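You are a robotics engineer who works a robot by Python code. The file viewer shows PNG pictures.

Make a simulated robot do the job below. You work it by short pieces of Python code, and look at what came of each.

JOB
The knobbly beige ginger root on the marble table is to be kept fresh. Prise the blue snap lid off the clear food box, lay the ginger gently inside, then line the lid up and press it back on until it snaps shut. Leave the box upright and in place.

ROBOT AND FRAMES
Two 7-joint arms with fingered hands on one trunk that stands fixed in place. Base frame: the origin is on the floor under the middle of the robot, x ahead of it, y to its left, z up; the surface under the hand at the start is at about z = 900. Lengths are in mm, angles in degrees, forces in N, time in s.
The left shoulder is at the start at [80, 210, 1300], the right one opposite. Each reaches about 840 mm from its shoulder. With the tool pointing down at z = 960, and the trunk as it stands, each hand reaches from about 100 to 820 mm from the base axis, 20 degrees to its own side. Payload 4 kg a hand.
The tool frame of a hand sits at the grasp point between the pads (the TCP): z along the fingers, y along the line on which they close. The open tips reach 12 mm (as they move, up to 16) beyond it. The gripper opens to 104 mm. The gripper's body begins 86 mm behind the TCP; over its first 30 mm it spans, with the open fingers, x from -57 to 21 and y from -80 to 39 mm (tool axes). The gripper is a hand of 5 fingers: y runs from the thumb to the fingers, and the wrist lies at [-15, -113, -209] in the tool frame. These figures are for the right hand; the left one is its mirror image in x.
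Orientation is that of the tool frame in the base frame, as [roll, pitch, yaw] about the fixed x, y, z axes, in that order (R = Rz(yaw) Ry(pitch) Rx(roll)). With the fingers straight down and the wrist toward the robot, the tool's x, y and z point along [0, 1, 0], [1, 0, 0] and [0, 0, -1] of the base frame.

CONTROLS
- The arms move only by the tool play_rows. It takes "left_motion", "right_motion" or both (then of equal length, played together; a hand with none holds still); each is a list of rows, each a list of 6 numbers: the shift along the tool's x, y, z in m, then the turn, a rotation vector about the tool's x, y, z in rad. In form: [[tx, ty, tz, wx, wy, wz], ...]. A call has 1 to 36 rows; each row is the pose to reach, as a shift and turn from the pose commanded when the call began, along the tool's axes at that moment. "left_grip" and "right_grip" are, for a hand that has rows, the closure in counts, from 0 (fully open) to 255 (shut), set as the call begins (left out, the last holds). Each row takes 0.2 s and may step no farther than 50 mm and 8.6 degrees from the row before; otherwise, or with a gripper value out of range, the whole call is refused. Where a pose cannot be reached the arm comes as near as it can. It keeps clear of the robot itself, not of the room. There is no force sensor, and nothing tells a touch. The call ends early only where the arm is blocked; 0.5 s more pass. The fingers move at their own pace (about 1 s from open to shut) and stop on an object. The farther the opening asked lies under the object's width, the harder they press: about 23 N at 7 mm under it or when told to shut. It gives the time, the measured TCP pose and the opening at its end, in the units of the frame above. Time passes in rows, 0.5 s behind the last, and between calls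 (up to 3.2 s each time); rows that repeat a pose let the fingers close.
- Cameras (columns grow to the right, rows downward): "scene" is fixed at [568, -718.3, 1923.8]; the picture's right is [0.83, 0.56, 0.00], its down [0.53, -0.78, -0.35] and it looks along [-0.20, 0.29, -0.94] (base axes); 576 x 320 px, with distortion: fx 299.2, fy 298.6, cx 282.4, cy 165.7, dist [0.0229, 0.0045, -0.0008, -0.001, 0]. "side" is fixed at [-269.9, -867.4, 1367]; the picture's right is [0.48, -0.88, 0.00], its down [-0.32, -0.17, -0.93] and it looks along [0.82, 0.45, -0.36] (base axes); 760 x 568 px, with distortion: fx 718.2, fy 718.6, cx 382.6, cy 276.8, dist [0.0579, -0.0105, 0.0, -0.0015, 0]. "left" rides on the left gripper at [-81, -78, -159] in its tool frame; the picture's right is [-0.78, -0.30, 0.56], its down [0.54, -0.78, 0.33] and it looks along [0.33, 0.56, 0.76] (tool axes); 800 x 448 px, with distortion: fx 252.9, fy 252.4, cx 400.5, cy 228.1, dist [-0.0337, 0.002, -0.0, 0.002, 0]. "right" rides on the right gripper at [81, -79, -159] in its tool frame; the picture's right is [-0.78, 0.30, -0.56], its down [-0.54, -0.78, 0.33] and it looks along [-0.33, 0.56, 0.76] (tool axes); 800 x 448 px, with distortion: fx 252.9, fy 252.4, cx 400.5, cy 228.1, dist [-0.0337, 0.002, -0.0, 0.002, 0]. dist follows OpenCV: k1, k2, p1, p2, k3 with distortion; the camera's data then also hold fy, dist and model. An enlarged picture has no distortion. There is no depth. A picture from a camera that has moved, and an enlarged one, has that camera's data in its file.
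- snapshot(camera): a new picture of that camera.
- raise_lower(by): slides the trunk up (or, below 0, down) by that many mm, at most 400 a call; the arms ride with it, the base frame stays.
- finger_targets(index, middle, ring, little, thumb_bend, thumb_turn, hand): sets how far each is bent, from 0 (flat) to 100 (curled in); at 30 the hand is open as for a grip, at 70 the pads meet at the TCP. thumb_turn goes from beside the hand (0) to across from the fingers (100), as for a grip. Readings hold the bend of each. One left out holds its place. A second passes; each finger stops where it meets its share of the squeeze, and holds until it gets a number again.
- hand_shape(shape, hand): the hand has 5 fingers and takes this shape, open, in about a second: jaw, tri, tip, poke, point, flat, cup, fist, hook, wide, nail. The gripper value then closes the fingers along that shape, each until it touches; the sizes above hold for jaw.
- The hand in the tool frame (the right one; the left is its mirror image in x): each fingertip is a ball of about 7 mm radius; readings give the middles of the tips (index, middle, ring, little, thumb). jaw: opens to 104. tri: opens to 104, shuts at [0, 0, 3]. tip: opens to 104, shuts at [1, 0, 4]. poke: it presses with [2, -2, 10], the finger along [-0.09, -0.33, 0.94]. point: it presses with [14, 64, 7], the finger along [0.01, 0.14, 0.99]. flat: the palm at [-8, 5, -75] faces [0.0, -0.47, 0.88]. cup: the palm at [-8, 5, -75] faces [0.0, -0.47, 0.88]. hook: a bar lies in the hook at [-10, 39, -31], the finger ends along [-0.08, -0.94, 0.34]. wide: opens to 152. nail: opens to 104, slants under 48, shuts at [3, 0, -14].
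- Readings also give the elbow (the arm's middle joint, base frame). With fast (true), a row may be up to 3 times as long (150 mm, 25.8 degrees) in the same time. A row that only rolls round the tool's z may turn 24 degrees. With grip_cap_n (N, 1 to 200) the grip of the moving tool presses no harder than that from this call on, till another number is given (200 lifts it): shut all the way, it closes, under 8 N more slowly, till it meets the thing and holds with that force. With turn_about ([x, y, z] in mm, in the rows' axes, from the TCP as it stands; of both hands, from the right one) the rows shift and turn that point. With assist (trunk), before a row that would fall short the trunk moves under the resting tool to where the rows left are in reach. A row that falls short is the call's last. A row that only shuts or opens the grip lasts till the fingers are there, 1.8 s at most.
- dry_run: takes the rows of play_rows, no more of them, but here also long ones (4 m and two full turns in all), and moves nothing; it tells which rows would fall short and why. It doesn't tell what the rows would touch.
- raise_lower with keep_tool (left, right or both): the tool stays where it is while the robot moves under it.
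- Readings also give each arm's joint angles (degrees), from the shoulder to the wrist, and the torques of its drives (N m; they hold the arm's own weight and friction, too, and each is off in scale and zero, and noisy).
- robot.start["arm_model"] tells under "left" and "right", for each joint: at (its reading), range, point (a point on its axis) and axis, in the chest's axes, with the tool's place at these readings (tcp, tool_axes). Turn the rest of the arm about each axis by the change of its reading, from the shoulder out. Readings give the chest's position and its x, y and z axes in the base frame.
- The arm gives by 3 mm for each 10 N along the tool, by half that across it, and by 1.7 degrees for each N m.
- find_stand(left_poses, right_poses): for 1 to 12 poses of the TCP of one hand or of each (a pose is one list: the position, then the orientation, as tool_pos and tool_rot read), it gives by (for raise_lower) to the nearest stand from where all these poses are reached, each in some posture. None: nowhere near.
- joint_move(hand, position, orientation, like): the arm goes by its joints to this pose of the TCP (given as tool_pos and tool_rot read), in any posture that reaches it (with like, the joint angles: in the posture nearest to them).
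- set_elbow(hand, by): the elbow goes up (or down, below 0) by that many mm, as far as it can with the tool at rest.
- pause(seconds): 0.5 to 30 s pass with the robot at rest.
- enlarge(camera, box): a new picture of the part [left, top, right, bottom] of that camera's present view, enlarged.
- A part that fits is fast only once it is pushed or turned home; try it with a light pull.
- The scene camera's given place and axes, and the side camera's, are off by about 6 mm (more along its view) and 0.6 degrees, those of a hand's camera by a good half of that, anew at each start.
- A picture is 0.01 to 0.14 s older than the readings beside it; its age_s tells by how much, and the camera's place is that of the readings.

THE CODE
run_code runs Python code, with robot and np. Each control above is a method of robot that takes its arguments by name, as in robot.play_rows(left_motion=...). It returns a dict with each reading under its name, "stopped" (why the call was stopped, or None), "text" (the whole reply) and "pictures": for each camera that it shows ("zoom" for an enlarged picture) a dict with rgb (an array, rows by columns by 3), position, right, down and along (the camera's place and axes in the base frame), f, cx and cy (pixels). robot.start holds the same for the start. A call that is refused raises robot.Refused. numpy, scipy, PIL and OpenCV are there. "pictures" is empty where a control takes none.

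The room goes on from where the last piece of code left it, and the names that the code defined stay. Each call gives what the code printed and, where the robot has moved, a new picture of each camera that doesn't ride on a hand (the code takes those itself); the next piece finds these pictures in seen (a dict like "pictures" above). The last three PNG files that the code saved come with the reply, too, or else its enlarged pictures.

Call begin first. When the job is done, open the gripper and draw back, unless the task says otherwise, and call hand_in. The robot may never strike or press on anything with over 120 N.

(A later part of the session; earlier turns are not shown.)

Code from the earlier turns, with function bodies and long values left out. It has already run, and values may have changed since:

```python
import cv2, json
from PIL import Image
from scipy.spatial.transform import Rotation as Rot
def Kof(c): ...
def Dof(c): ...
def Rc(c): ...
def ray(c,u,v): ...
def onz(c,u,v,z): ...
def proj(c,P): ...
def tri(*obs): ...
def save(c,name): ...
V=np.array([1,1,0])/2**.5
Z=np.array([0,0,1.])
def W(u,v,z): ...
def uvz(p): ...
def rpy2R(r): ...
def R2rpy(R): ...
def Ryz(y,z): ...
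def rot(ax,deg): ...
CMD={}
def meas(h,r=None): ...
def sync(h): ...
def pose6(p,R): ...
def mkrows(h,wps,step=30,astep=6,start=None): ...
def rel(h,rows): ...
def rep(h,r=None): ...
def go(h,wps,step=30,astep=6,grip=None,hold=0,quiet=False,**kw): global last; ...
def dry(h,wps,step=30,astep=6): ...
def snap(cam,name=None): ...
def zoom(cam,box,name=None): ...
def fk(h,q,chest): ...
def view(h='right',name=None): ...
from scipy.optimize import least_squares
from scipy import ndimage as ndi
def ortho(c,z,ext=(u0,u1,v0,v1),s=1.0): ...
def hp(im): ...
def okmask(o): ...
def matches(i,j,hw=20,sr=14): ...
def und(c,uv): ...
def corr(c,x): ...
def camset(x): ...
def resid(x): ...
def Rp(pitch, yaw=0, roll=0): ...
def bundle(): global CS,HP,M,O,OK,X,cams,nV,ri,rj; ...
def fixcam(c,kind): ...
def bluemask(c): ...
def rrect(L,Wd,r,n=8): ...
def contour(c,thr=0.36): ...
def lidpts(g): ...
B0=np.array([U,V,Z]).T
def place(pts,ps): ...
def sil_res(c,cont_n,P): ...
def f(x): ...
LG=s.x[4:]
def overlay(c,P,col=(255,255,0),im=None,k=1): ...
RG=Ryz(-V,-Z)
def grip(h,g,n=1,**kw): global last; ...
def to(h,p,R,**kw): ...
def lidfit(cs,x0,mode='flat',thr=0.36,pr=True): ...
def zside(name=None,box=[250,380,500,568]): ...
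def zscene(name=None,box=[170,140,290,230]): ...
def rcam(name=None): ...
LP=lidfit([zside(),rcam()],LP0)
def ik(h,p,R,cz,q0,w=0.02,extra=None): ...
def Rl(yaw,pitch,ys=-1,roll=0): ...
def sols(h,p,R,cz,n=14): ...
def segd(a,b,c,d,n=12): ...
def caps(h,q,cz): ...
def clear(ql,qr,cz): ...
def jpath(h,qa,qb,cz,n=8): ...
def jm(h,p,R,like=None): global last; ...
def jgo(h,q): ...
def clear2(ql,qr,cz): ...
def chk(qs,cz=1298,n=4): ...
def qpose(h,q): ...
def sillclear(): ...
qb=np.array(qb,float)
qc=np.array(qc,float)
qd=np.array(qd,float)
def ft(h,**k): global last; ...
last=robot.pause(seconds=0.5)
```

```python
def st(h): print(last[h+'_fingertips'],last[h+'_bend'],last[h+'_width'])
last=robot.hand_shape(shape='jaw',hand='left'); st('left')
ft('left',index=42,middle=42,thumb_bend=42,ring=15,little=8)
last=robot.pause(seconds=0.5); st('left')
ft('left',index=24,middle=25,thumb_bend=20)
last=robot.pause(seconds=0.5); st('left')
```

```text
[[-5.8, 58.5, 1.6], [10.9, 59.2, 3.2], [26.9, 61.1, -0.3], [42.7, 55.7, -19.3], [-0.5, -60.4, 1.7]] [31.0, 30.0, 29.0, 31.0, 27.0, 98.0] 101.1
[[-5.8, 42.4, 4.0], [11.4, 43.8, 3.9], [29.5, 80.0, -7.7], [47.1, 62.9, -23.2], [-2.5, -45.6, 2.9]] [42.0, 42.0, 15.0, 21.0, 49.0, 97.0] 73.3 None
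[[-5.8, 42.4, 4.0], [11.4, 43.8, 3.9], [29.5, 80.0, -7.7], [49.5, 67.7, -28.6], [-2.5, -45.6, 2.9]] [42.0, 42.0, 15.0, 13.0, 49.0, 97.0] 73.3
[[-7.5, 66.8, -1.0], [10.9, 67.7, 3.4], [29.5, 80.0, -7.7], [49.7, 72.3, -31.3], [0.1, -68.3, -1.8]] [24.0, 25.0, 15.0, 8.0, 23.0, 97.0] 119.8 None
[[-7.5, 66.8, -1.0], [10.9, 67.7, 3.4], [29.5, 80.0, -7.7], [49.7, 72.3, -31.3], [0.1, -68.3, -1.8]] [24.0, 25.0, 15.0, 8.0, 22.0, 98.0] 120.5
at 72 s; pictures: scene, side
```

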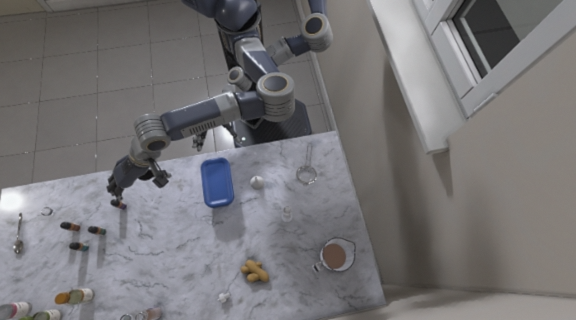

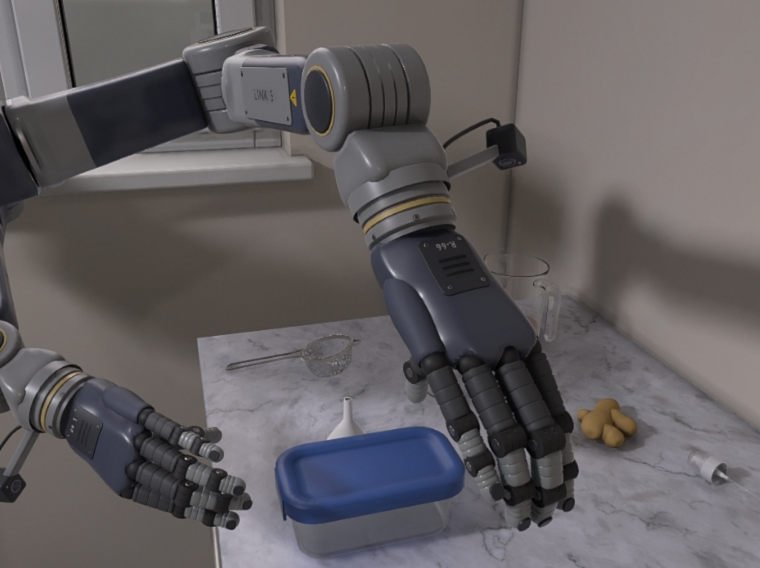

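```python
RL=Rl(0,12)
sync('left'); r=dry('left',(W(450,-260,985),RL))
if 'every row' in r['text']:
    to('left',W(450,-260,985),RL)
    last=robot.raise_lower(by=-55); sync('left');sync('right'); rep('left');rep('right')
    print(clear2(last['left_joint angles'],last['right_joint angles'],last['chest position'][2]))
    dry('left',[(W(460,-260,923),RL),(W(527,-260,922),RL)],step=10)
LC=snap('left','l.png')
```

```text
2 every row is in reach
left fingertips at the last pose, as now bent (base frame): [[84.0, -549.0, 979.0], [89.0, -555.0, 996.0], [75.0, -558.0, 1017.0], [68.0, -540.0, 1041.0], [181.0, -454.0, 986.0]]
left t 72.9 uvz [ 449.79 -260.85  985.3 ] err [-0.21 -0.85  0.3 ] aerr [-0.37 -0.2  -0.36] w 120.6 stop None
   q [-64.4, 77.9, -110.5, 53.7, -14.0, -38.2, 34.3] elb [ 193.11  124.24 1163.6 ] tau [0.7, 15.37, 4.62, 1.82, -0.77, -0.65, -0.11] chest z 1217.6
left t 74.1 uvz [ 449.51 -262.12  931.9 ] err [0. 0. 0.] aerr [0. 0. 0.] w 120.6 stop None
   q [-64.6, 78.2, -111.3, 53.5, -13.8, -38.2, 35.1] elb [ 191.56  123.67 1112.2 ] tau [0.41, 14.73, 4.37, 1.69, -0.76, -0.74, -0.07] chest z 1166.0
right t 74.1 uvz [ 592.98 -439.25 1044.8 ] err [0. 0. 0.] aerr [0. 0. 0.] w 125.8 stop None
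   q [37.9, 103.9, 87.4, 82.5, -102.4, -57.0, -1.3] elb [ 492.    -38.61 1238.6 ] tau [-1.13, 9.8, -6.15, -0.2, 0.12, 1.26, 0.02] chest z 1166.0
[(40, 'fa', 'sh'), (50, 'fa', 'ua')]
9 every row is in reach
left fingertips at the last pose, as now bent (base frame): [[140.0, -602.0, 914.0], [145.0, -608.0, 931.0], [131.0, -611.0, 952.0], [124.0, -593.0, 976.0], [236.0, -507.0, 922.0]]
at 74 s; pictures: scene, side, l.png
```

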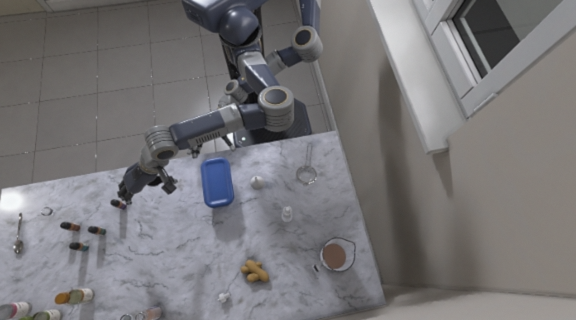

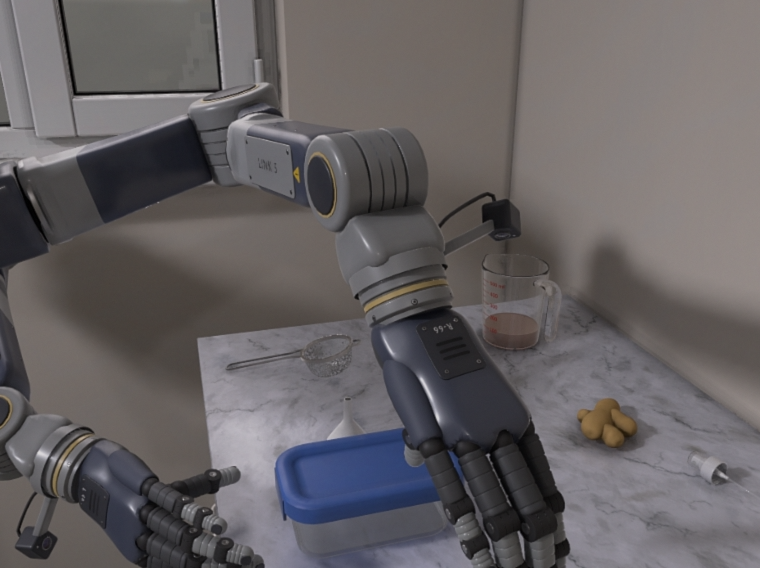

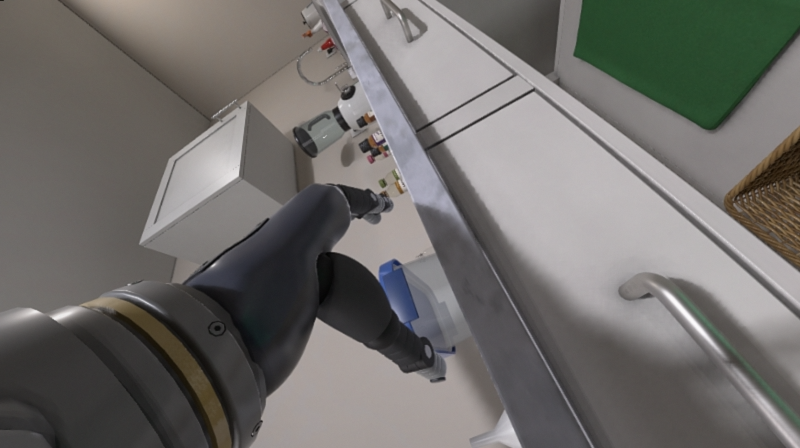

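```python
to('left',W(485,-260,926),RL,step=10)
to('left',W(526,-260,923),RL,step=8)
def tipsW(h):
    p,R=meas(h); return np.array([uvz(p+R@np.array(t)) for t in last[h+'_fingertips']])
print(tipsW('left'))
sync('right'); dry('right',(W(568,-260,1030),RG))
snap('left','l.png'); zside('a.png',[200,380,450,568]); zscene('b.png',[160,120,280,220])
```

```text
left t 75.3 uvz [ 485.29 -260.14  926.2 ] err [ 0.29 -0.14  0.2 ] aerr [ 0.23 -0.1   0.18] w 120.5 stop None
   q [-66.9, 77.0, -110.2, 43.3, -15.9, -31.0, 37.0] elb [ 189.22  110.31 1108.6 ] tau [0.24, 15.46, 3.93, 1.64, -0.59, -0.7, -0.1] chest z 1165.9
left t 76.9 uvz [ 524.96 -257.53  922.3 ] err [-1.04  2.47 -0.7 ] aerr [ 0.23 -0.   -0.22] w 120.5 stop None
   q [-70.5, 75.2, -107.9, 29.4, -24.3, -21.0, 44.4] elb [ 180.1    99.63 1097.1 ] tau [0.57, 16.84, 3.0, 1.48, -0.4, -0.72, -0.09] chest z 1165.9
[[ 522.16 -324.29  914.91]
 [ 530.28 -325.29  931.98]
 [ 523.24 -337.64  952.44]
 [ 504.39 -329.97  977.13]
 [ 523.48 -189.22  923.04]]
7 every row is in reach
right fingertips at the last pose, as now bent (base frame): [[174.0, -637.0, 1035.0], [162.0, -626.0, 1033.0], [150.0, -614.0, 1037.0], [141.0, -601.0, 1057.0], [268.0, -535.0, 1036.0]]
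at 77 s; pictures: scene, side, l.png, a.png, b.png
```

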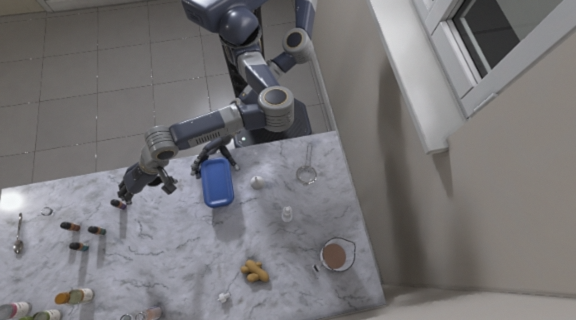

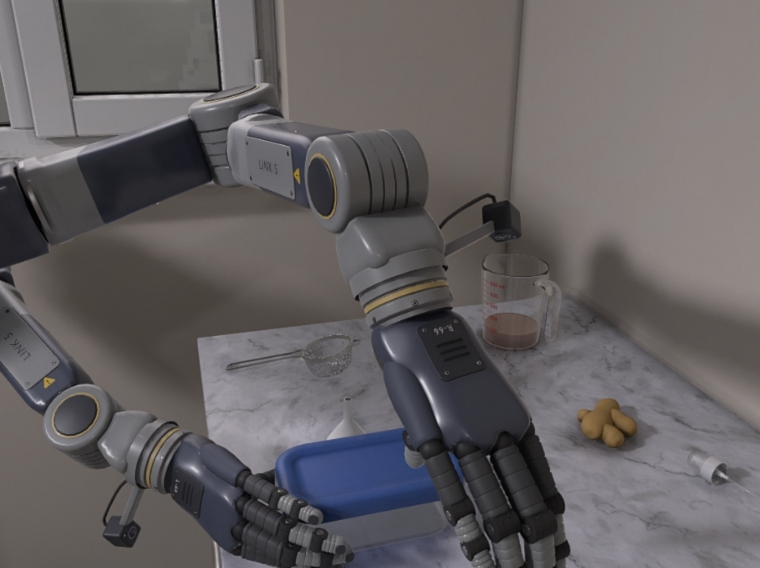

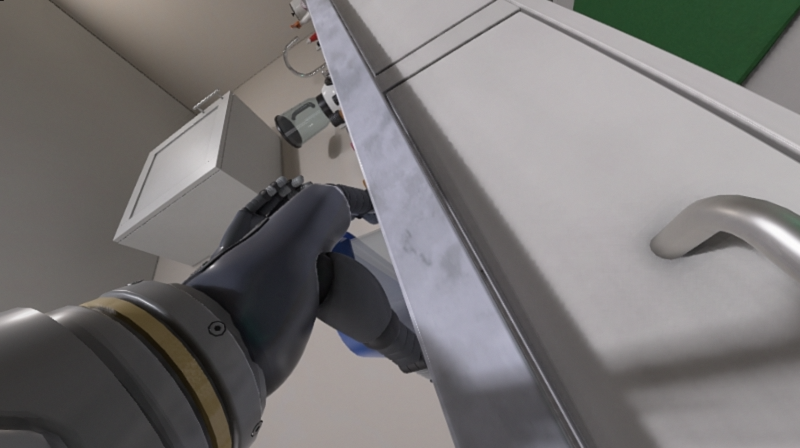

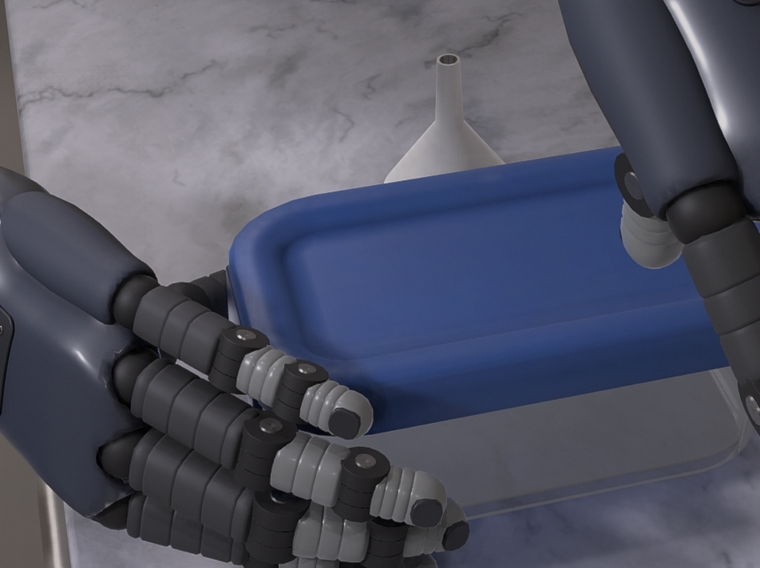

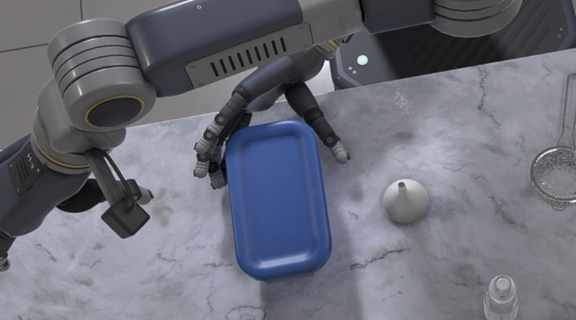

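```python
to('left',W(527,-260,923),RL,step=8)
ft('left',index=36,middle=36,thumb_bend=37)
ft('left',index=56,middle=56,thumb_bend=56)
last=robot.pause(seconds=0.5); st('left'); rep('left'); print(tipsW('left'))
a=zside('a.png',[200,380,450,568]); b=zscene('b.png',[160,120,280,220]); lidfit([b],LP)
```

```text
left t 77.5 uvz [ 526.72 -260.85  922.8 ] err [-0.28 -0.85 -0.2 ] aerr [-0.3   0.2   0.23] w 120.5 stop None
   q [-71.7, 74.8, -107.3, 27.2, -24.8, -20.5, 45.4] elb [ 176.35   91.78 1094.8 ] tau [0.54, 16.41, 2.65, 1.34, -0.24, -0.92, -0.18] chest z 1165.9
[[-6.8, 50.4, 4.5], [11.2, 51.7, 3.5], [29.5, 80.0, -7.7], [49.7, 72.3, -31.3], [-1.1, -51.8, 3.2]] [36.0, 36.0, 15.0, 8.0, 34.0, 97.0] 87.4 None
[[-6.7, 39.3, 7.0], [11.1, 42.2, 3.9], [29.5, 80.0, -7.7], [49.7, 72.3, -31.3], [-4.7, -44.8, 5.5]] [44.0, 43.0, 15.0, 8.0, 34.0, 96.0] 69.5 None
[[-6.7, 39.3, 7.0], [11.1, 42.2, 3.9], [29.5, 80.0, -7.7], [49.7, 72.3, -31.3], [-4.6, -43.5, 5.2]] [44.0, 43.0, 15.0, 8.0, 34.0, 96.0] 69.6
left t 80.3 uvz [ 526.72 -259.72  922.7 ] err [-0.28  0.28 -0.3 ] aerr [-0.06  0.1   0.51] w 69.6 stop None
   q [-71.7, 74.9, -107.4, 27.2, -24.0, -20.5, 44.6] elb [ 178.33   92.63 1092.4 ] tau [-0.08, 15.21, 2.46, 1.14, -0.06, -0.44, 0.04] chest z 1166.0
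[[ 532.51 -298.98  914.72]
 [ 533.24 -301.85  932.78]
 [ 526.09 -339.7   953.25]
 [ 507.18 -332.14  977.94]
 [ 530.46 -216.19  917.06]]
lid [ 569.49 -258.53  967.5     0.      0.     -0.56] med 0.2778427836249697
at 80 s; pictures: scene, side, a.png, b.png
```

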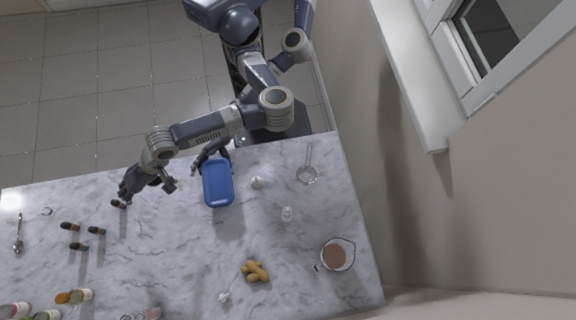

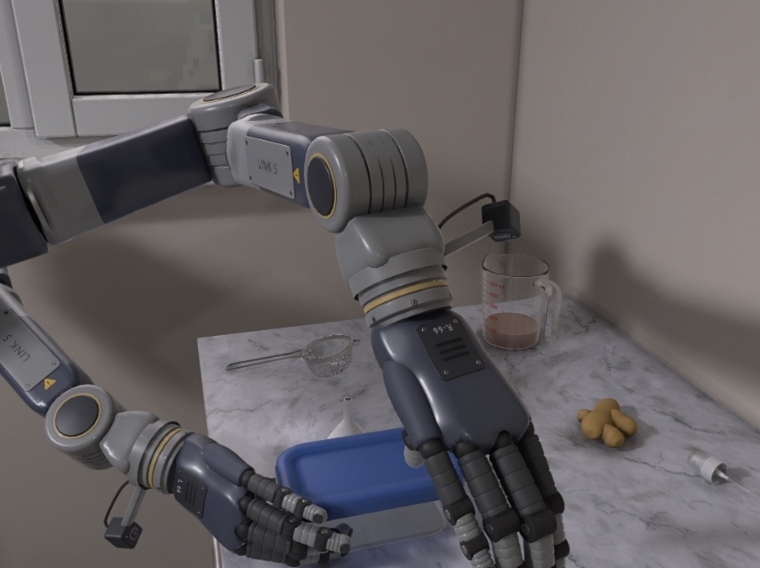

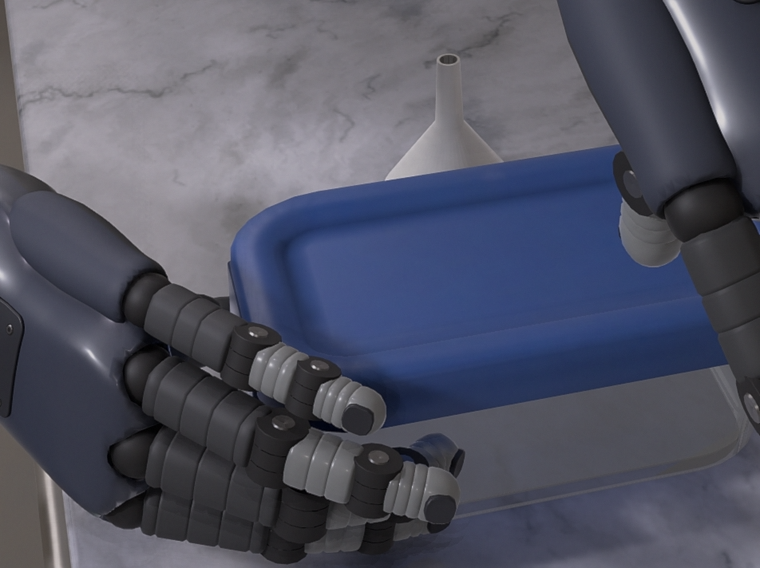

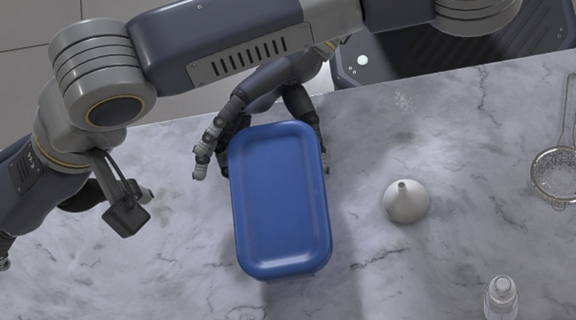

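```python
to('right',W(570,-259,1035),RG)
print(clear2(last['left_joint angles'],last['right_joint angles'],last['chest position'][2]))
sync('right'); r=dry('right',(W(568,-258.5,960),RG),step=10)
if 'every row' in r['text']:
    to('right',W(568,-258.5,1000),RG,step=12); rep('left')
zside('a.png',[200,330,500,568]); rcam('b.png')
```

```text
right t 82.2 uvz [ 570.21 -258.8  1037.  ] err [0.21 0.2  2.  ] aerr [ 0.2 -0.1  0.2] w 125.8 stop None
   q [4.5, 94.2, 76.0, 98.8, -114.8, -71.0, 31.2] elb [ 422.71  120.21 1181.5 ] tau [-0.1, 8.89, -5.61, 0.03, -0.31, 0.84, -0.06] chest z 1165.4
[(38, 'fa', 'ua'), (39, 'ua', 'col')]
8 every row is in reach
right fingertips at the last pose, as now bent (base frame): [[175.0, -637.0, 963.0], [162.0, -625.0, 961.0], [150.0, -613.0, 965.0], [142.0, -601.0, 985.0], [269.0, -534.0, 963.0]]
right t 83.3 uvz [ 570.42 -257.03  997.9 ] err [ 2.42  1.47 -2.1 ] aerr [ 0.1  0.1 -0.2] w 125.8 stop None
   q [3.7, 90.6, 81.2, 100.2, -111.9, -67.1, 33.7] elb [ 419.88  120.92 1168.4 ] tau [-0.9, 8.26, -5.83, 1.18, -0.29, 1.05, 0.01] chest z 1166.0
left t 83.3 uvz [ 526.16 -261.84  922.2 ] err [-0.84 -1.84 -0.8 ] aerr [-0.19  0.2   0.32] w 69.6 stop None
   q [-72.1, 75.2, -108.6, 26.7, -23.8, -20.3, 45.7] elb [ 177.06   95.18 1094.5 ] tau [-0.09, 14.76, 2.42, 1.45, 0.01, -0.41, 0.05] chest z 1166.0
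at 83 s; pictures: scene, side, a.png, b.png
```

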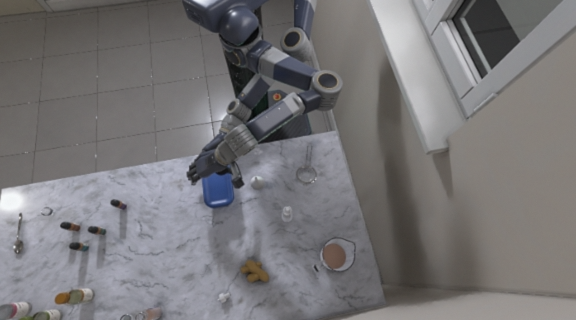

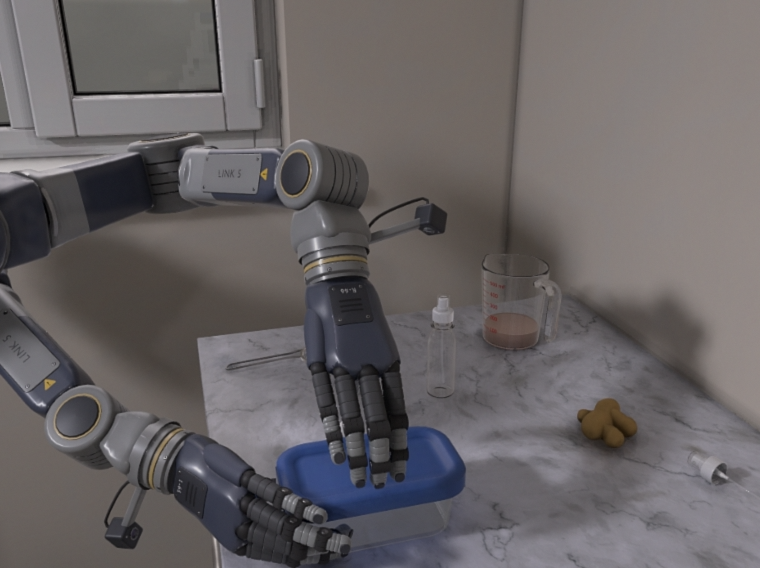

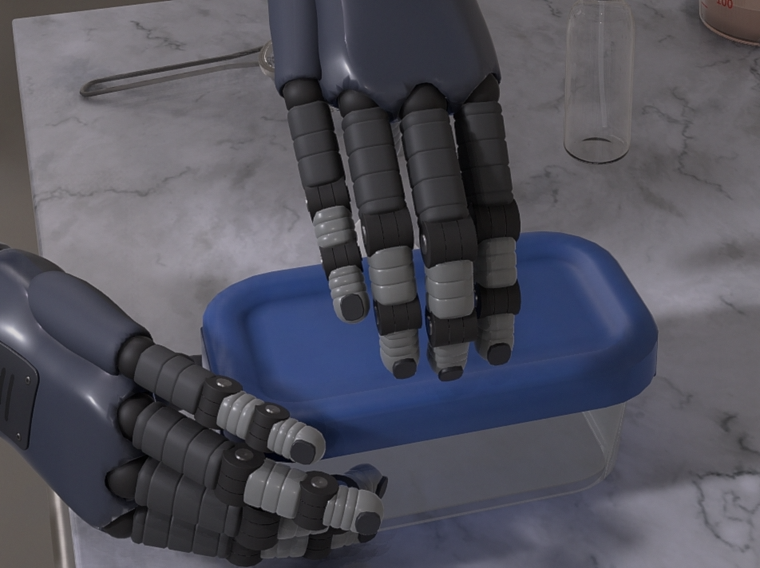

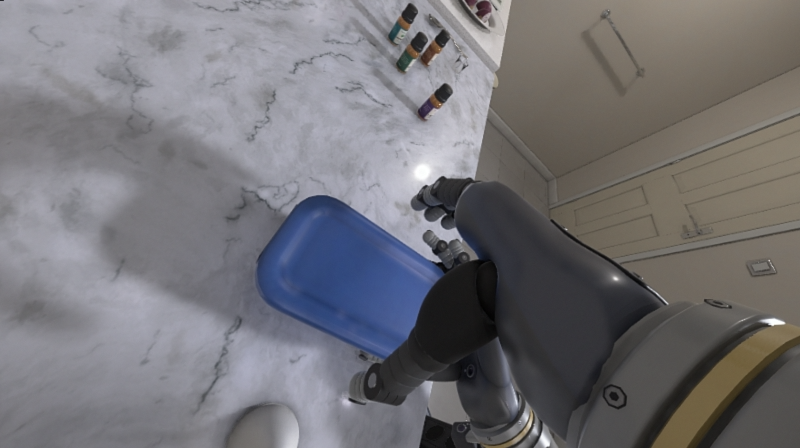

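```python
grip('right',62)
to('right',W(569,-259.5,975),RG,step=10)
to('right',W(568,-259.5,960.5),RG,step=6); print(tipsW('right'))
grip('right',82); grip('right',122,n=3); rep('right'); rep('left'); print(tipsW('right'))
ZB=zside('a.png',[250,380,500,568]); RB=rcam('b.png')
```

```text
right grip 62 w 114.9 tips [[6.2, 63.5, -0.5], [-11.2, 65.3, 1.1], [-26.4, 64.8, -3.3], [-42.7, 61.9, -23.1], [0.3, -64.4, -0.9]] bend [28.0, 27.0, 26.0, 23.0, 16.0, 97.0] None
right t 85.9 uvz [ 566.46 -260.43  974.5 ] err [-2.54 -0.93 -0.5 ] aerr [-0.4  0.4  0.3] w 114.9 stop None
   q [3.6, 87.5, 84.0, 101.4, -108.5, -64.4, 33.3] elb [ 417.62  122.05 1151.4 ] tau [-0.64, 8.52, -6.36, 0.97, -0.41, 0.83, 0.04] chest z 1166.0
right t 86.9 uvz [ 568.3  -259.72  960.2 ] err [ 0.3  -0.22 -0.3 ] aerr [ 0.2 -0.2 -0.3] w 114.9 stop None
   q [3.5, 86.0, 85.5, 101.3, -106.7, -63.6, 34.6] elb [ 415.85  125.23 1143.6 ] tau [-0.68, 8.0, -5.65, 1.16, -0.31, 0.99, 0.07] chest z 1166.0
[[ 574.17 -323.25  960.5 ]
 [ 556.76 -324.96  958.83]
 [ 541.55 -324.39  963.18]
 [ 525.2  -321.48  982.93]
 [ 568.93 -195.33  961.33]]
right grip 82 w 100.6 tips [[6.5, 58.7, 3.5], [-11.3, 59.2, 4.2], [-26.7, 59.0, 0.6], [-42.4, 57.2, -19.4], [0.0, -59.7, 0.7]] bend [31.0, 30.0, 30.0, 31.0, 16.0, 97.0] None
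right grip 122 w 95.0 tips [[6.0, 56.1, 3.2], [-10.9, 54.0, 3.8], [-28.5, 53.7, -0.3], [-42.7, 50.8, -15.7], [0.4, -54.7, 2.8]] bend [32.0, 34.0, 34.0, 37.0, 33.0, 98.0] None
right t 88.8 uvz [ 569.22 -259.23  961.4 ] err [1.22 0.27 0.9 ] aerr [ 0.3 -0.3 -0.2] w 95.0 stop None
   q [3.5, 86.2, 85.4, 101.4, -106.6, -63.6, 34.4] elb [ 415.07  122.19 1144.8 ] tau [0.6, 7.72, -5.05, 1.39, -0.31, 1.11, 0.01] chest z 1166.0
left t 88.8 uvz [ 526.16 -261.84  922.2 ] err [-0.84 -1.84 -0.8 ] aerr [-0.19  0.2   0.32] w 69.6 stop None
   q [-72.1, 75.2, -108.6, 26.6, -23.9, -20.1, 45.8] elb [ 177.06   95.18 1094.5 ] tau [0.78, 15.38, 2.36, 1.43, 0.02, -0.65, 0.01] chest z 1166.0
[[ 575.04 -315.33  957.94]
 [ 558.15 -313.17  957.26]
 [ 540.53 -312.83  961.27]
 [ 526.26 -309.96  976.61]
 [ 569.83 -204.51  958.89]]
at 89 s; pictures: scene, side, a.png, b.png
```

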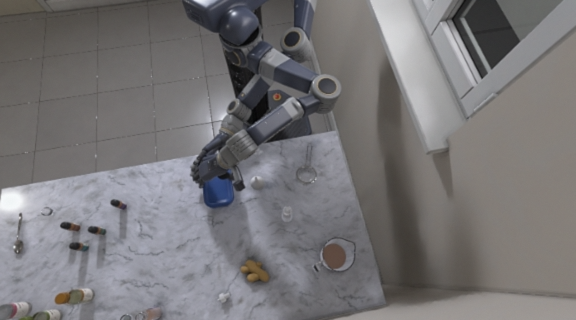

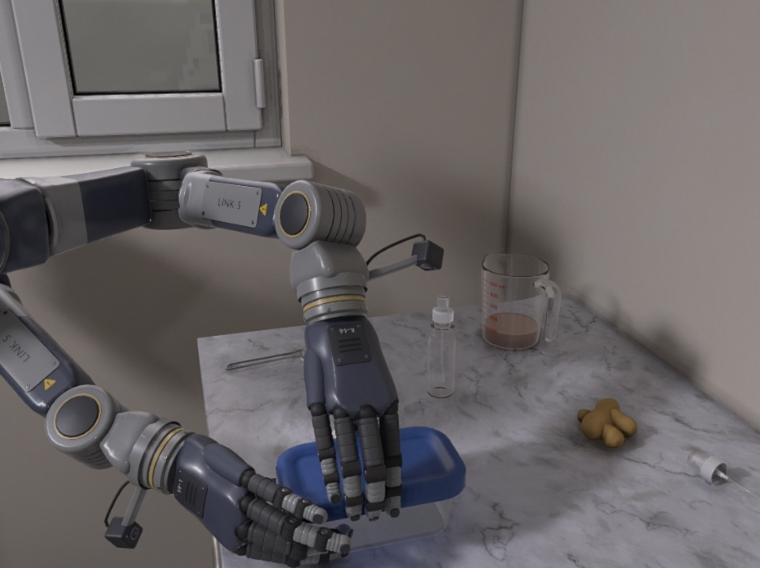

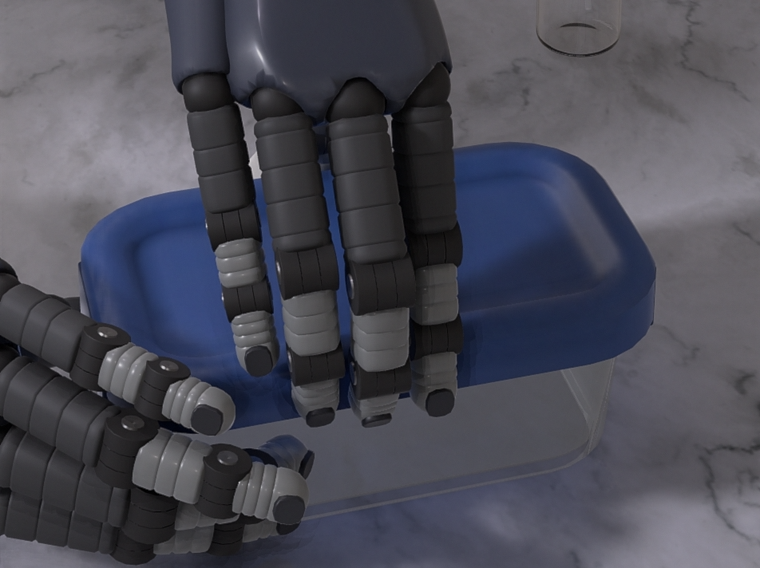

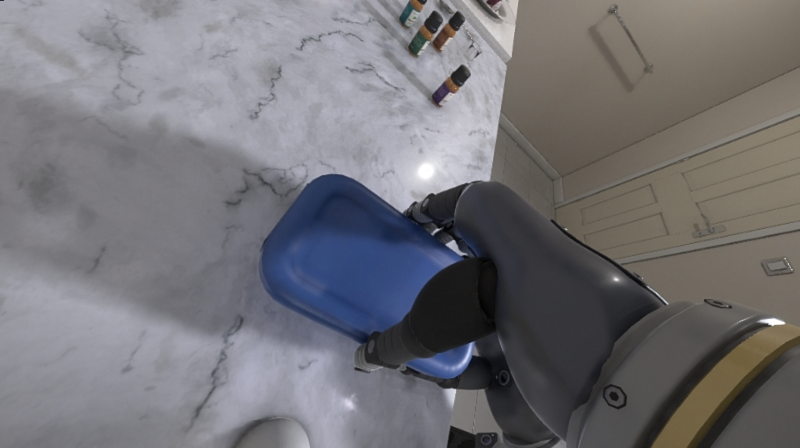

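```python
PG,RGc=CMD['right']; PG=PG.copy(); GRIPM=meas('right'); LEFTM=meas('left')
piv=W(650,-259.3,962)
def prise(a,dz=0):
    Q=rot(V,a); return (piv+Q@(PG-piv)+Z*dz,Q@RGc)
def both():
    rep('right'); rep('left'); print('   R tips',last['right_fingertips'],'\n   L tips',last['left_fingertips'])
go('right',prise(2,1),step=1.5,astep=0.7,quiet=True); both(); zside('a.png')
go('right',prise(4,2),step=1.5,astep=0.7,quiet=True); both(); zside('b.png'); rcam('c.png')
```

```text
right t 89.8 uvz [ 568.09 -260.78  965.7 ] err [ 0.09 -1.28  1.34] aerr [ 0.1 -0.1 -0. ] w 94.8 stop None
   q [4.1, 87.2, 85.2, 99.8, -109.6, -64.8, 34.7] elb [ 416.98  116.88 1150.7 ] tau [0.6, 8.42, -5.88, 1.71, -0.61, 0.97, -0.09] chest z 1166.1
left t 89.8 uvz [ 526.37 -262.2   922.2 ] err [-0.63 -2.2  -0.8 ] aerr [-0.1   0.1   0.01] w 69.6 stop None
   q [-72.0, 75.2, -108.6, 26.8, -24.2, -20.2, 46.0] elb [ 176.42   90.3  1095.8 ] tau [1.22, 15.11, 2.21, 1.0, 0.13, -0.82, 0.01] chest z 1166.1
   R tips [[6.0, 56.1, 3.2], [-10.9, 54.0, 3.8], [-28.5, 53.7, -0.3], [-42.7, 50.8, -15.7], [1.4, -55.0, 2.8]] 
   L tips [[-7.8, 40.5, 4.6], [11.1, 42.2, 3.9], [29.5, 80.0, -7.7], [49.7, 72.3, -31.3], [-4.6, -43.5, 5.2]]
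right t 90.7 uvz [ 567.81 -257.81  970.1 ] err [-0.29  1.69  1.88] aerr [ 0.4  -0.6   0.07] w 94.8 stop None
   q [4.7, 87.6, 84.5, 98.5, -111.1, -66.5, 34.5] elb [ 421.22  116.88 1152.3 ] tau [0.16, 8.68, -6.03, 1.41, -0.65, 0.36, -0.08] chest z 1166.1
left t 90.7 uvz [ 526.3  -261.84  922.6 ] err [-0.7  -1.84 -0.4 ] aerr [-0.19  0.2   0.32] w 69.6 stop None
   q [-71.9, 75.2, -108.5, 26.9, -24.1, -20.3, 45.9] elb [ 174.44   90.3  1096.6 ] tau [0.79, 14.77, 2.3, 0.65, -0.08, -0.62, 0.05] chest z 1166.1
   R tips [[6.0, 56.1, 3.2], [-10.9, 54.0, 3.8], [-27.1, 53.4, -0.7], [-42.7, 50.8, -15.7], [1.4, -55.0, 2.8]] 
   L tips [[-7.8, 40.5, 4.6], [11.1, 42.2, 3.9], [29.5, 80.0, -7.7], [49.7, 72.3, -31.3], [-4.6, -43.5, 5.2]]
at 91 s; pictures: scene, side, a.png, b.png, c.png
```

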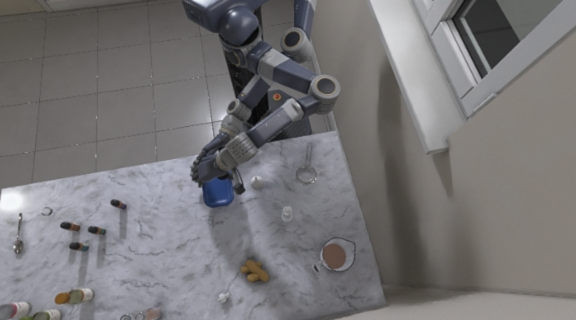

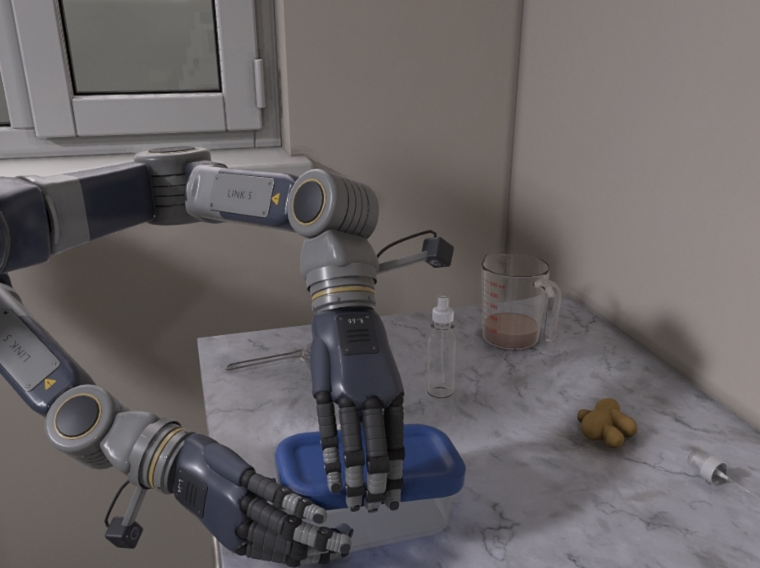

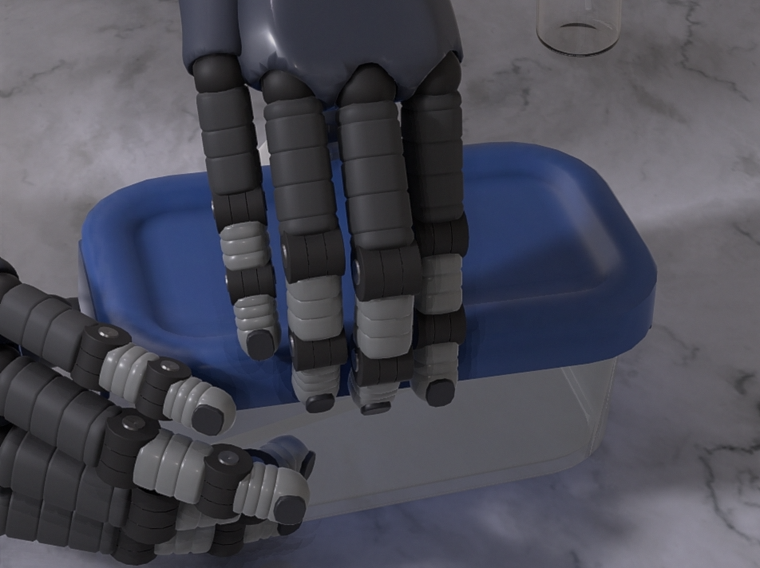

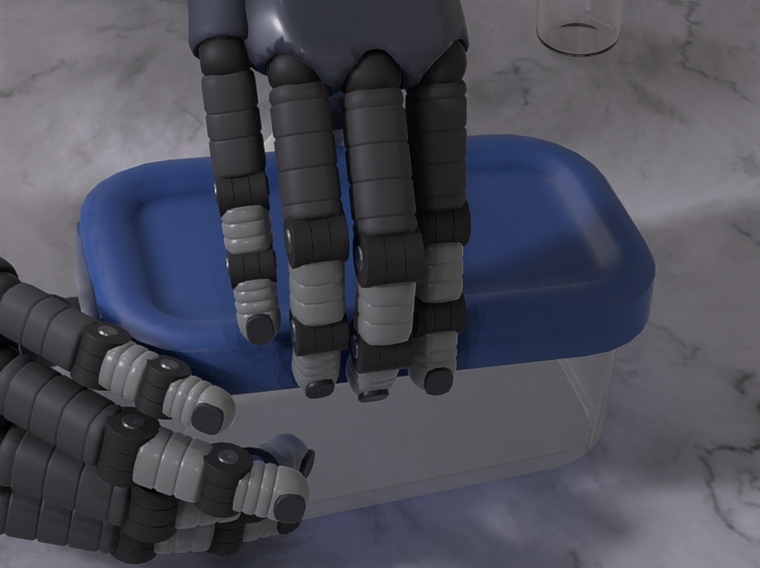

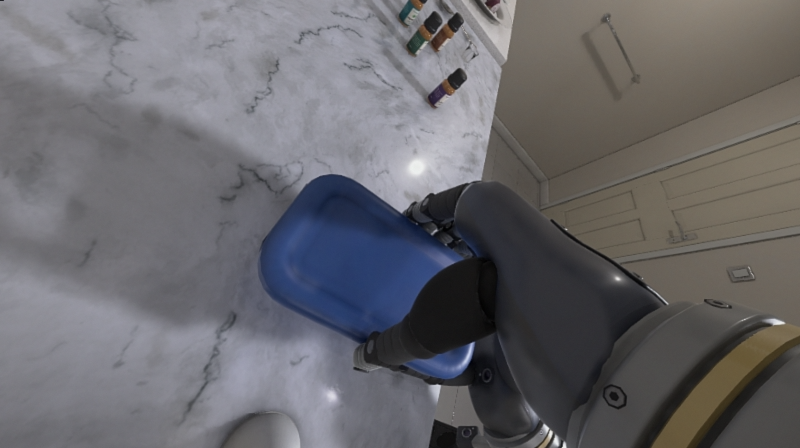

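```python
go('right',prise(3,14),step=3,astep=0.7,quiet=True); both(); zside('a.png')
go('right',(PG+Z*65,RGc),step=10,astep=1,quiet=True); both(); zside('b.png',[230,340,520,568]); rcam('c.png')
```

```text
right t 91.9 uvz [ 568.16 -259.72  979.9 ] err [ 0.13 -0.22  1.11] aerr [ 0.3  -0.5  -0.41] w 94.6 stop None
   q [4.7, 88.4, 83.1, 98.8, -111.4, -67.1, 34.2] elb [ 421.22  118.86 1154.4 ] tau [-0.06, 7.87, -6.43, 1.85, -0.68, 0.83, 0.05] chest z 1166.1
left t 91.9 uvz [ 526.37 -260.36  923.5 ] err [-0.63 -0.36  0.5 ] aerr [-0.27  0.1   0.23] w 69.6 stop None
   q [-71.9, 75.2, -108.5, 27.0, -24.2, -20.3, 46.0] elb [ 177.13   90.16 1096.5 ] tau [1.23, 14.62, 2.28, 0.09, 0.02, -0.6, 0.08] chest z 1166.1
   R tips [[7.7, 55.3, 4.4], [-10.9, 54.0, 3.8], [-27.1, 53.4, -0.7], [-42.7, 50.8, -15.7], [0.6, -54.7, 2.6]] 
   L tips [[-7.8, 40.5, 4.6], [11.1, 42.2, 3.9], [29.5, 80.0, -7.7], [49.7, 72.3, -31.3], [-4.6, -43.5, 5.2]]
right t 93.3 uvz [ 566.53 -257.95 1027.4 ] err [-1.47  1.55  1.9 ] aerr [ 0.6 -0.5 -0.4] w 95.4 stop None
   q [3.9, 93.4, 77.9, 100.5, -113.6, -69.3, 31.7] elb [ 417.76  116.96 1182.5 ] tau [0.14, 8.2, -6.52, 0.12, -0.35, 0.9, 0.07] chest z 1168.0
left t 93.3 uvz [ 527.29 -261.13  922.2 ] err [ 0.29 -1.13 -0.8 ] aerr [-0.09  0.2   0.31] w 69.6 stop None
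   q [-72.3, 74.9, -108.5, 26.1, -24.6, -20.1, 46.4] elb [ 175.93   89.52 1095.4 ] tau [0.28, 14.99, 2.25, 0.59, -0.04, -0.57, 0.03] chest z 1168.0
   R tips [[6.5, 55.1, 4.2], [-11.8, 55.1, 4.8], [-27.1, 53.4, -0.7], [-42.7, 50.8, -15.7], [-2.2, -54.8, 3.2]] 
   L tips [[-7.8, 40.5, 4.6], [11.1, 42.2, 3.9], [29.5, 80.0, -7.7], [49.7, 72.3, -31.3], [-4.6, -43.5, 5.2]]
at 93 s; pictures: scene, side, a.png, b.png, c.png
```

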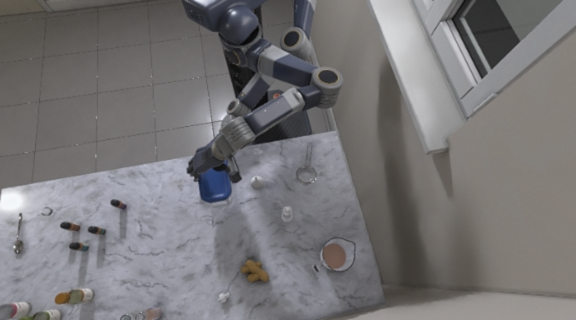

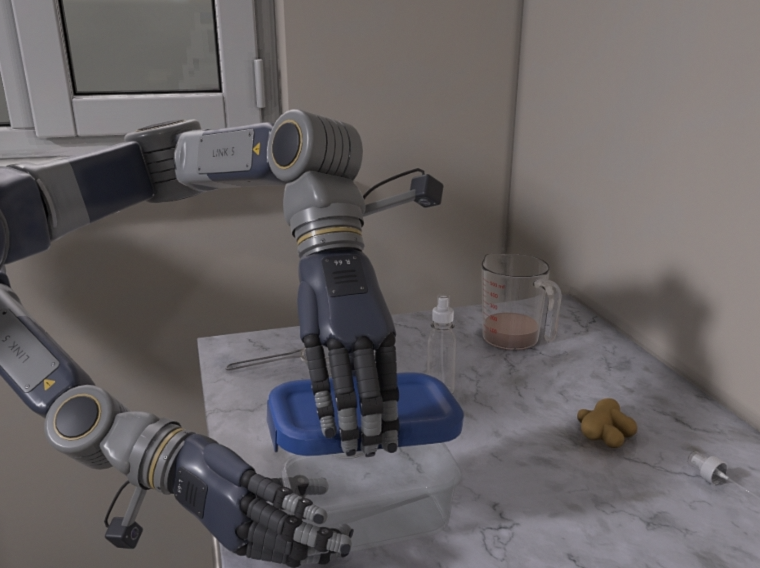

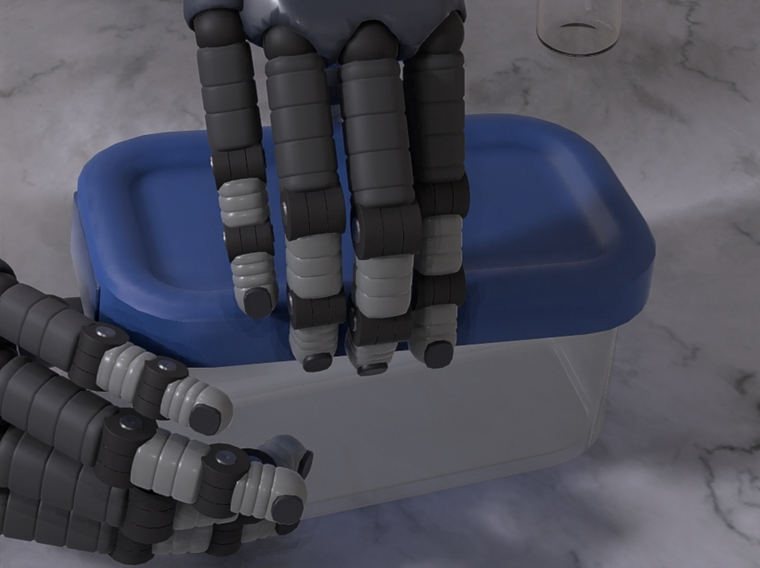

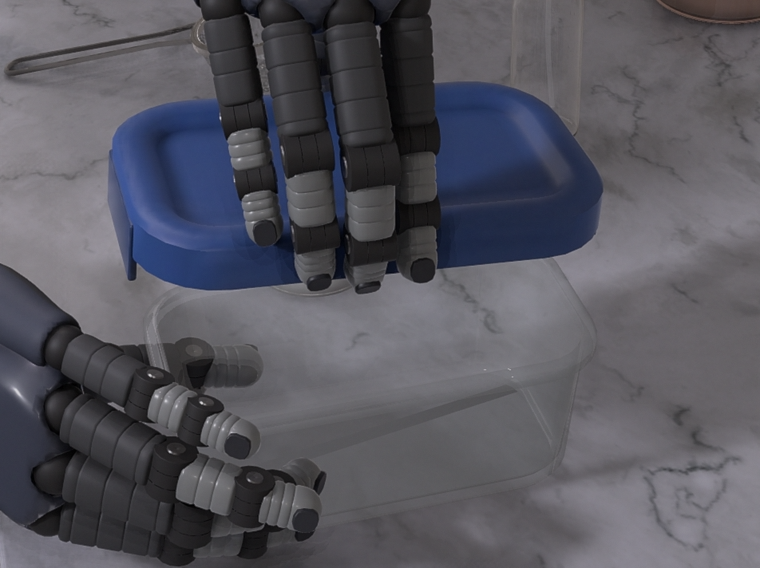

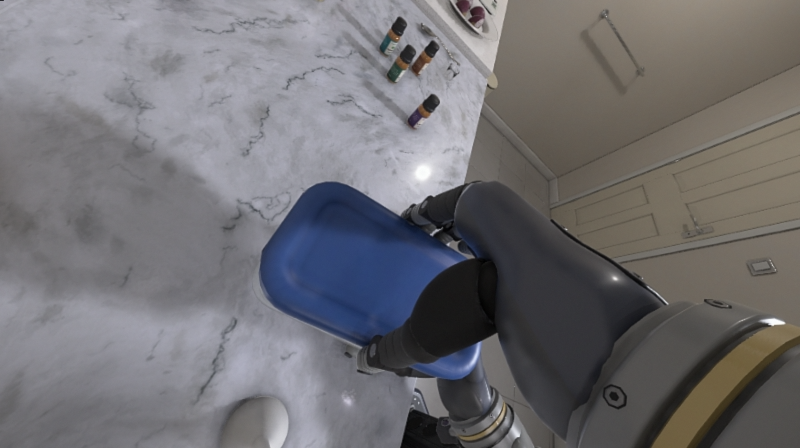

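```python
from scipy.spatial import ConvexHull
def contour2(c,thr=0.36):
    im=np.asarray(c['rgb']).astype(np.float32); s=(im[...,2]-im[...,0])/(im.sum(2)/3+10)
    k=2; s=cv2.resize(s,None,fx=k,fy=k); b=cv2.resize(im[...,2],None,fx=k,fy=k)
    m=ndi.binary_opening((s>thr)&(b>45),iterations=2); lab,n=ndi.label(m); ar=ndi.sum(m,lab,range(1,n+1))
    m=np.isin(lab,1+np.where(ar>0.08*ar.max())[0]); m=ndi.binary_fill_holes(m).astype(np.uint8)
    cs,_=cv2.findContours(m,cv2.RETR_EXTERNAL,cv2.CHAIN_APPROX_NONE); p=np.vstack([q[:,0] for q in cs]).astype(float)
    eq=ConvexHull(p).equations; p=p[(p@eq[:,:2].T+eq[:,2]).max(1)>-3]
    p=(p+.5)/k-.5; H,Wd=c['rgb'].shape[:2]; p=p[(p[:,0]>2)&(p[:,0]<Wd-3)&(p[:,1]>2)&(p[:,1]<H-3)]
    return p[::max(1,len(p)//150)]
def lidfit(cs,x0,mode='flat',thr=0.36,pr=True,show=None):
    kp=[contour2(c,thr) for c in cs]; ks=[und(c,k) for c,k in zip(cs,kp)]
    x0=np.array(x0,float); idx=[0,1,5] if mode=='flat' else list(range(6))
    def f(x):
        ps=x0.copy(); ps[idx]=x
        P=place(lidpts(LG),ps); return np.concatenate([sil_res(c,k,P) for c,k in zip(cs,ks)])
    x=x0[idx]
    for fs in (2,0.4): s=least_squares(f,x,loss='cauchy',f_scale=fs); x=s.x
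    ps=x0.copy(); ps[idx]=s.x
    if pr: print('lid',ps,'med',np.median(np.abs(s.fun)))
    if show:
        ims=[]
        for c,k in zip(cs,kp):
            im=overlay(c,place(lidpts(LG),ps))
            for p in k: cv2.circle(im,(int(round(p[0])),int(round(p[1]))),1,(255,0,0),-1)
            ims.append(np.pad(im,((0,568-im.shape[0]),(0,0),(0,0))))
        Image.fromarray(np.hstack(ims)).save(show)
    return ps
def psRT(ps): return W(*ps[:3]),B0@Rot.from_euler('xyz',ps[3:6],degrees=True).as_matrix()
def RTps(p,R): return np.r_[uvz(p),Rot.from_matrix(B0.T@R).as_euler('xyz',degrees=True)]
def inhand(ps,h='right'):
    p,R=meas(h); lp,lR=psRT(ps); return R.T@(lp-p),R.T@lR
def tcp_for(ps,ih):
    lp,lR=psRT(ps); R=lR@ih[1].T; return lp-R@ih[0],R
def lid_from(ih,h='right'):
    p,R=meas(h); return RTps(p+R@ih[0],R@ih[1])
a=zside(box=[230,340,520,568]); b=rcam(); c=zscene()
LPh=lidfit([a,b,c],[570,-259,1032,0,3,0],mode='full',show='a.png'); IH=inhand(LPh); print(IH[0])
print(lidfit([ZB,RB],LP,mode='full'))
```

```text
lid [ 566.91 -258.01 1031.26    1.29    4.41   -0.  ] med 0.48204666764679227
[ 0.42  0.02 -3.85]
lid [ 570.97 -260.01  967.52   -0.12   -0.02   -1.06] med 0.32373283040820355
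[ 570.97 -260.01  967.52   -0.12   -0.02   -1.06]
at 93 s; pictures: none, as the robot has not moved
```

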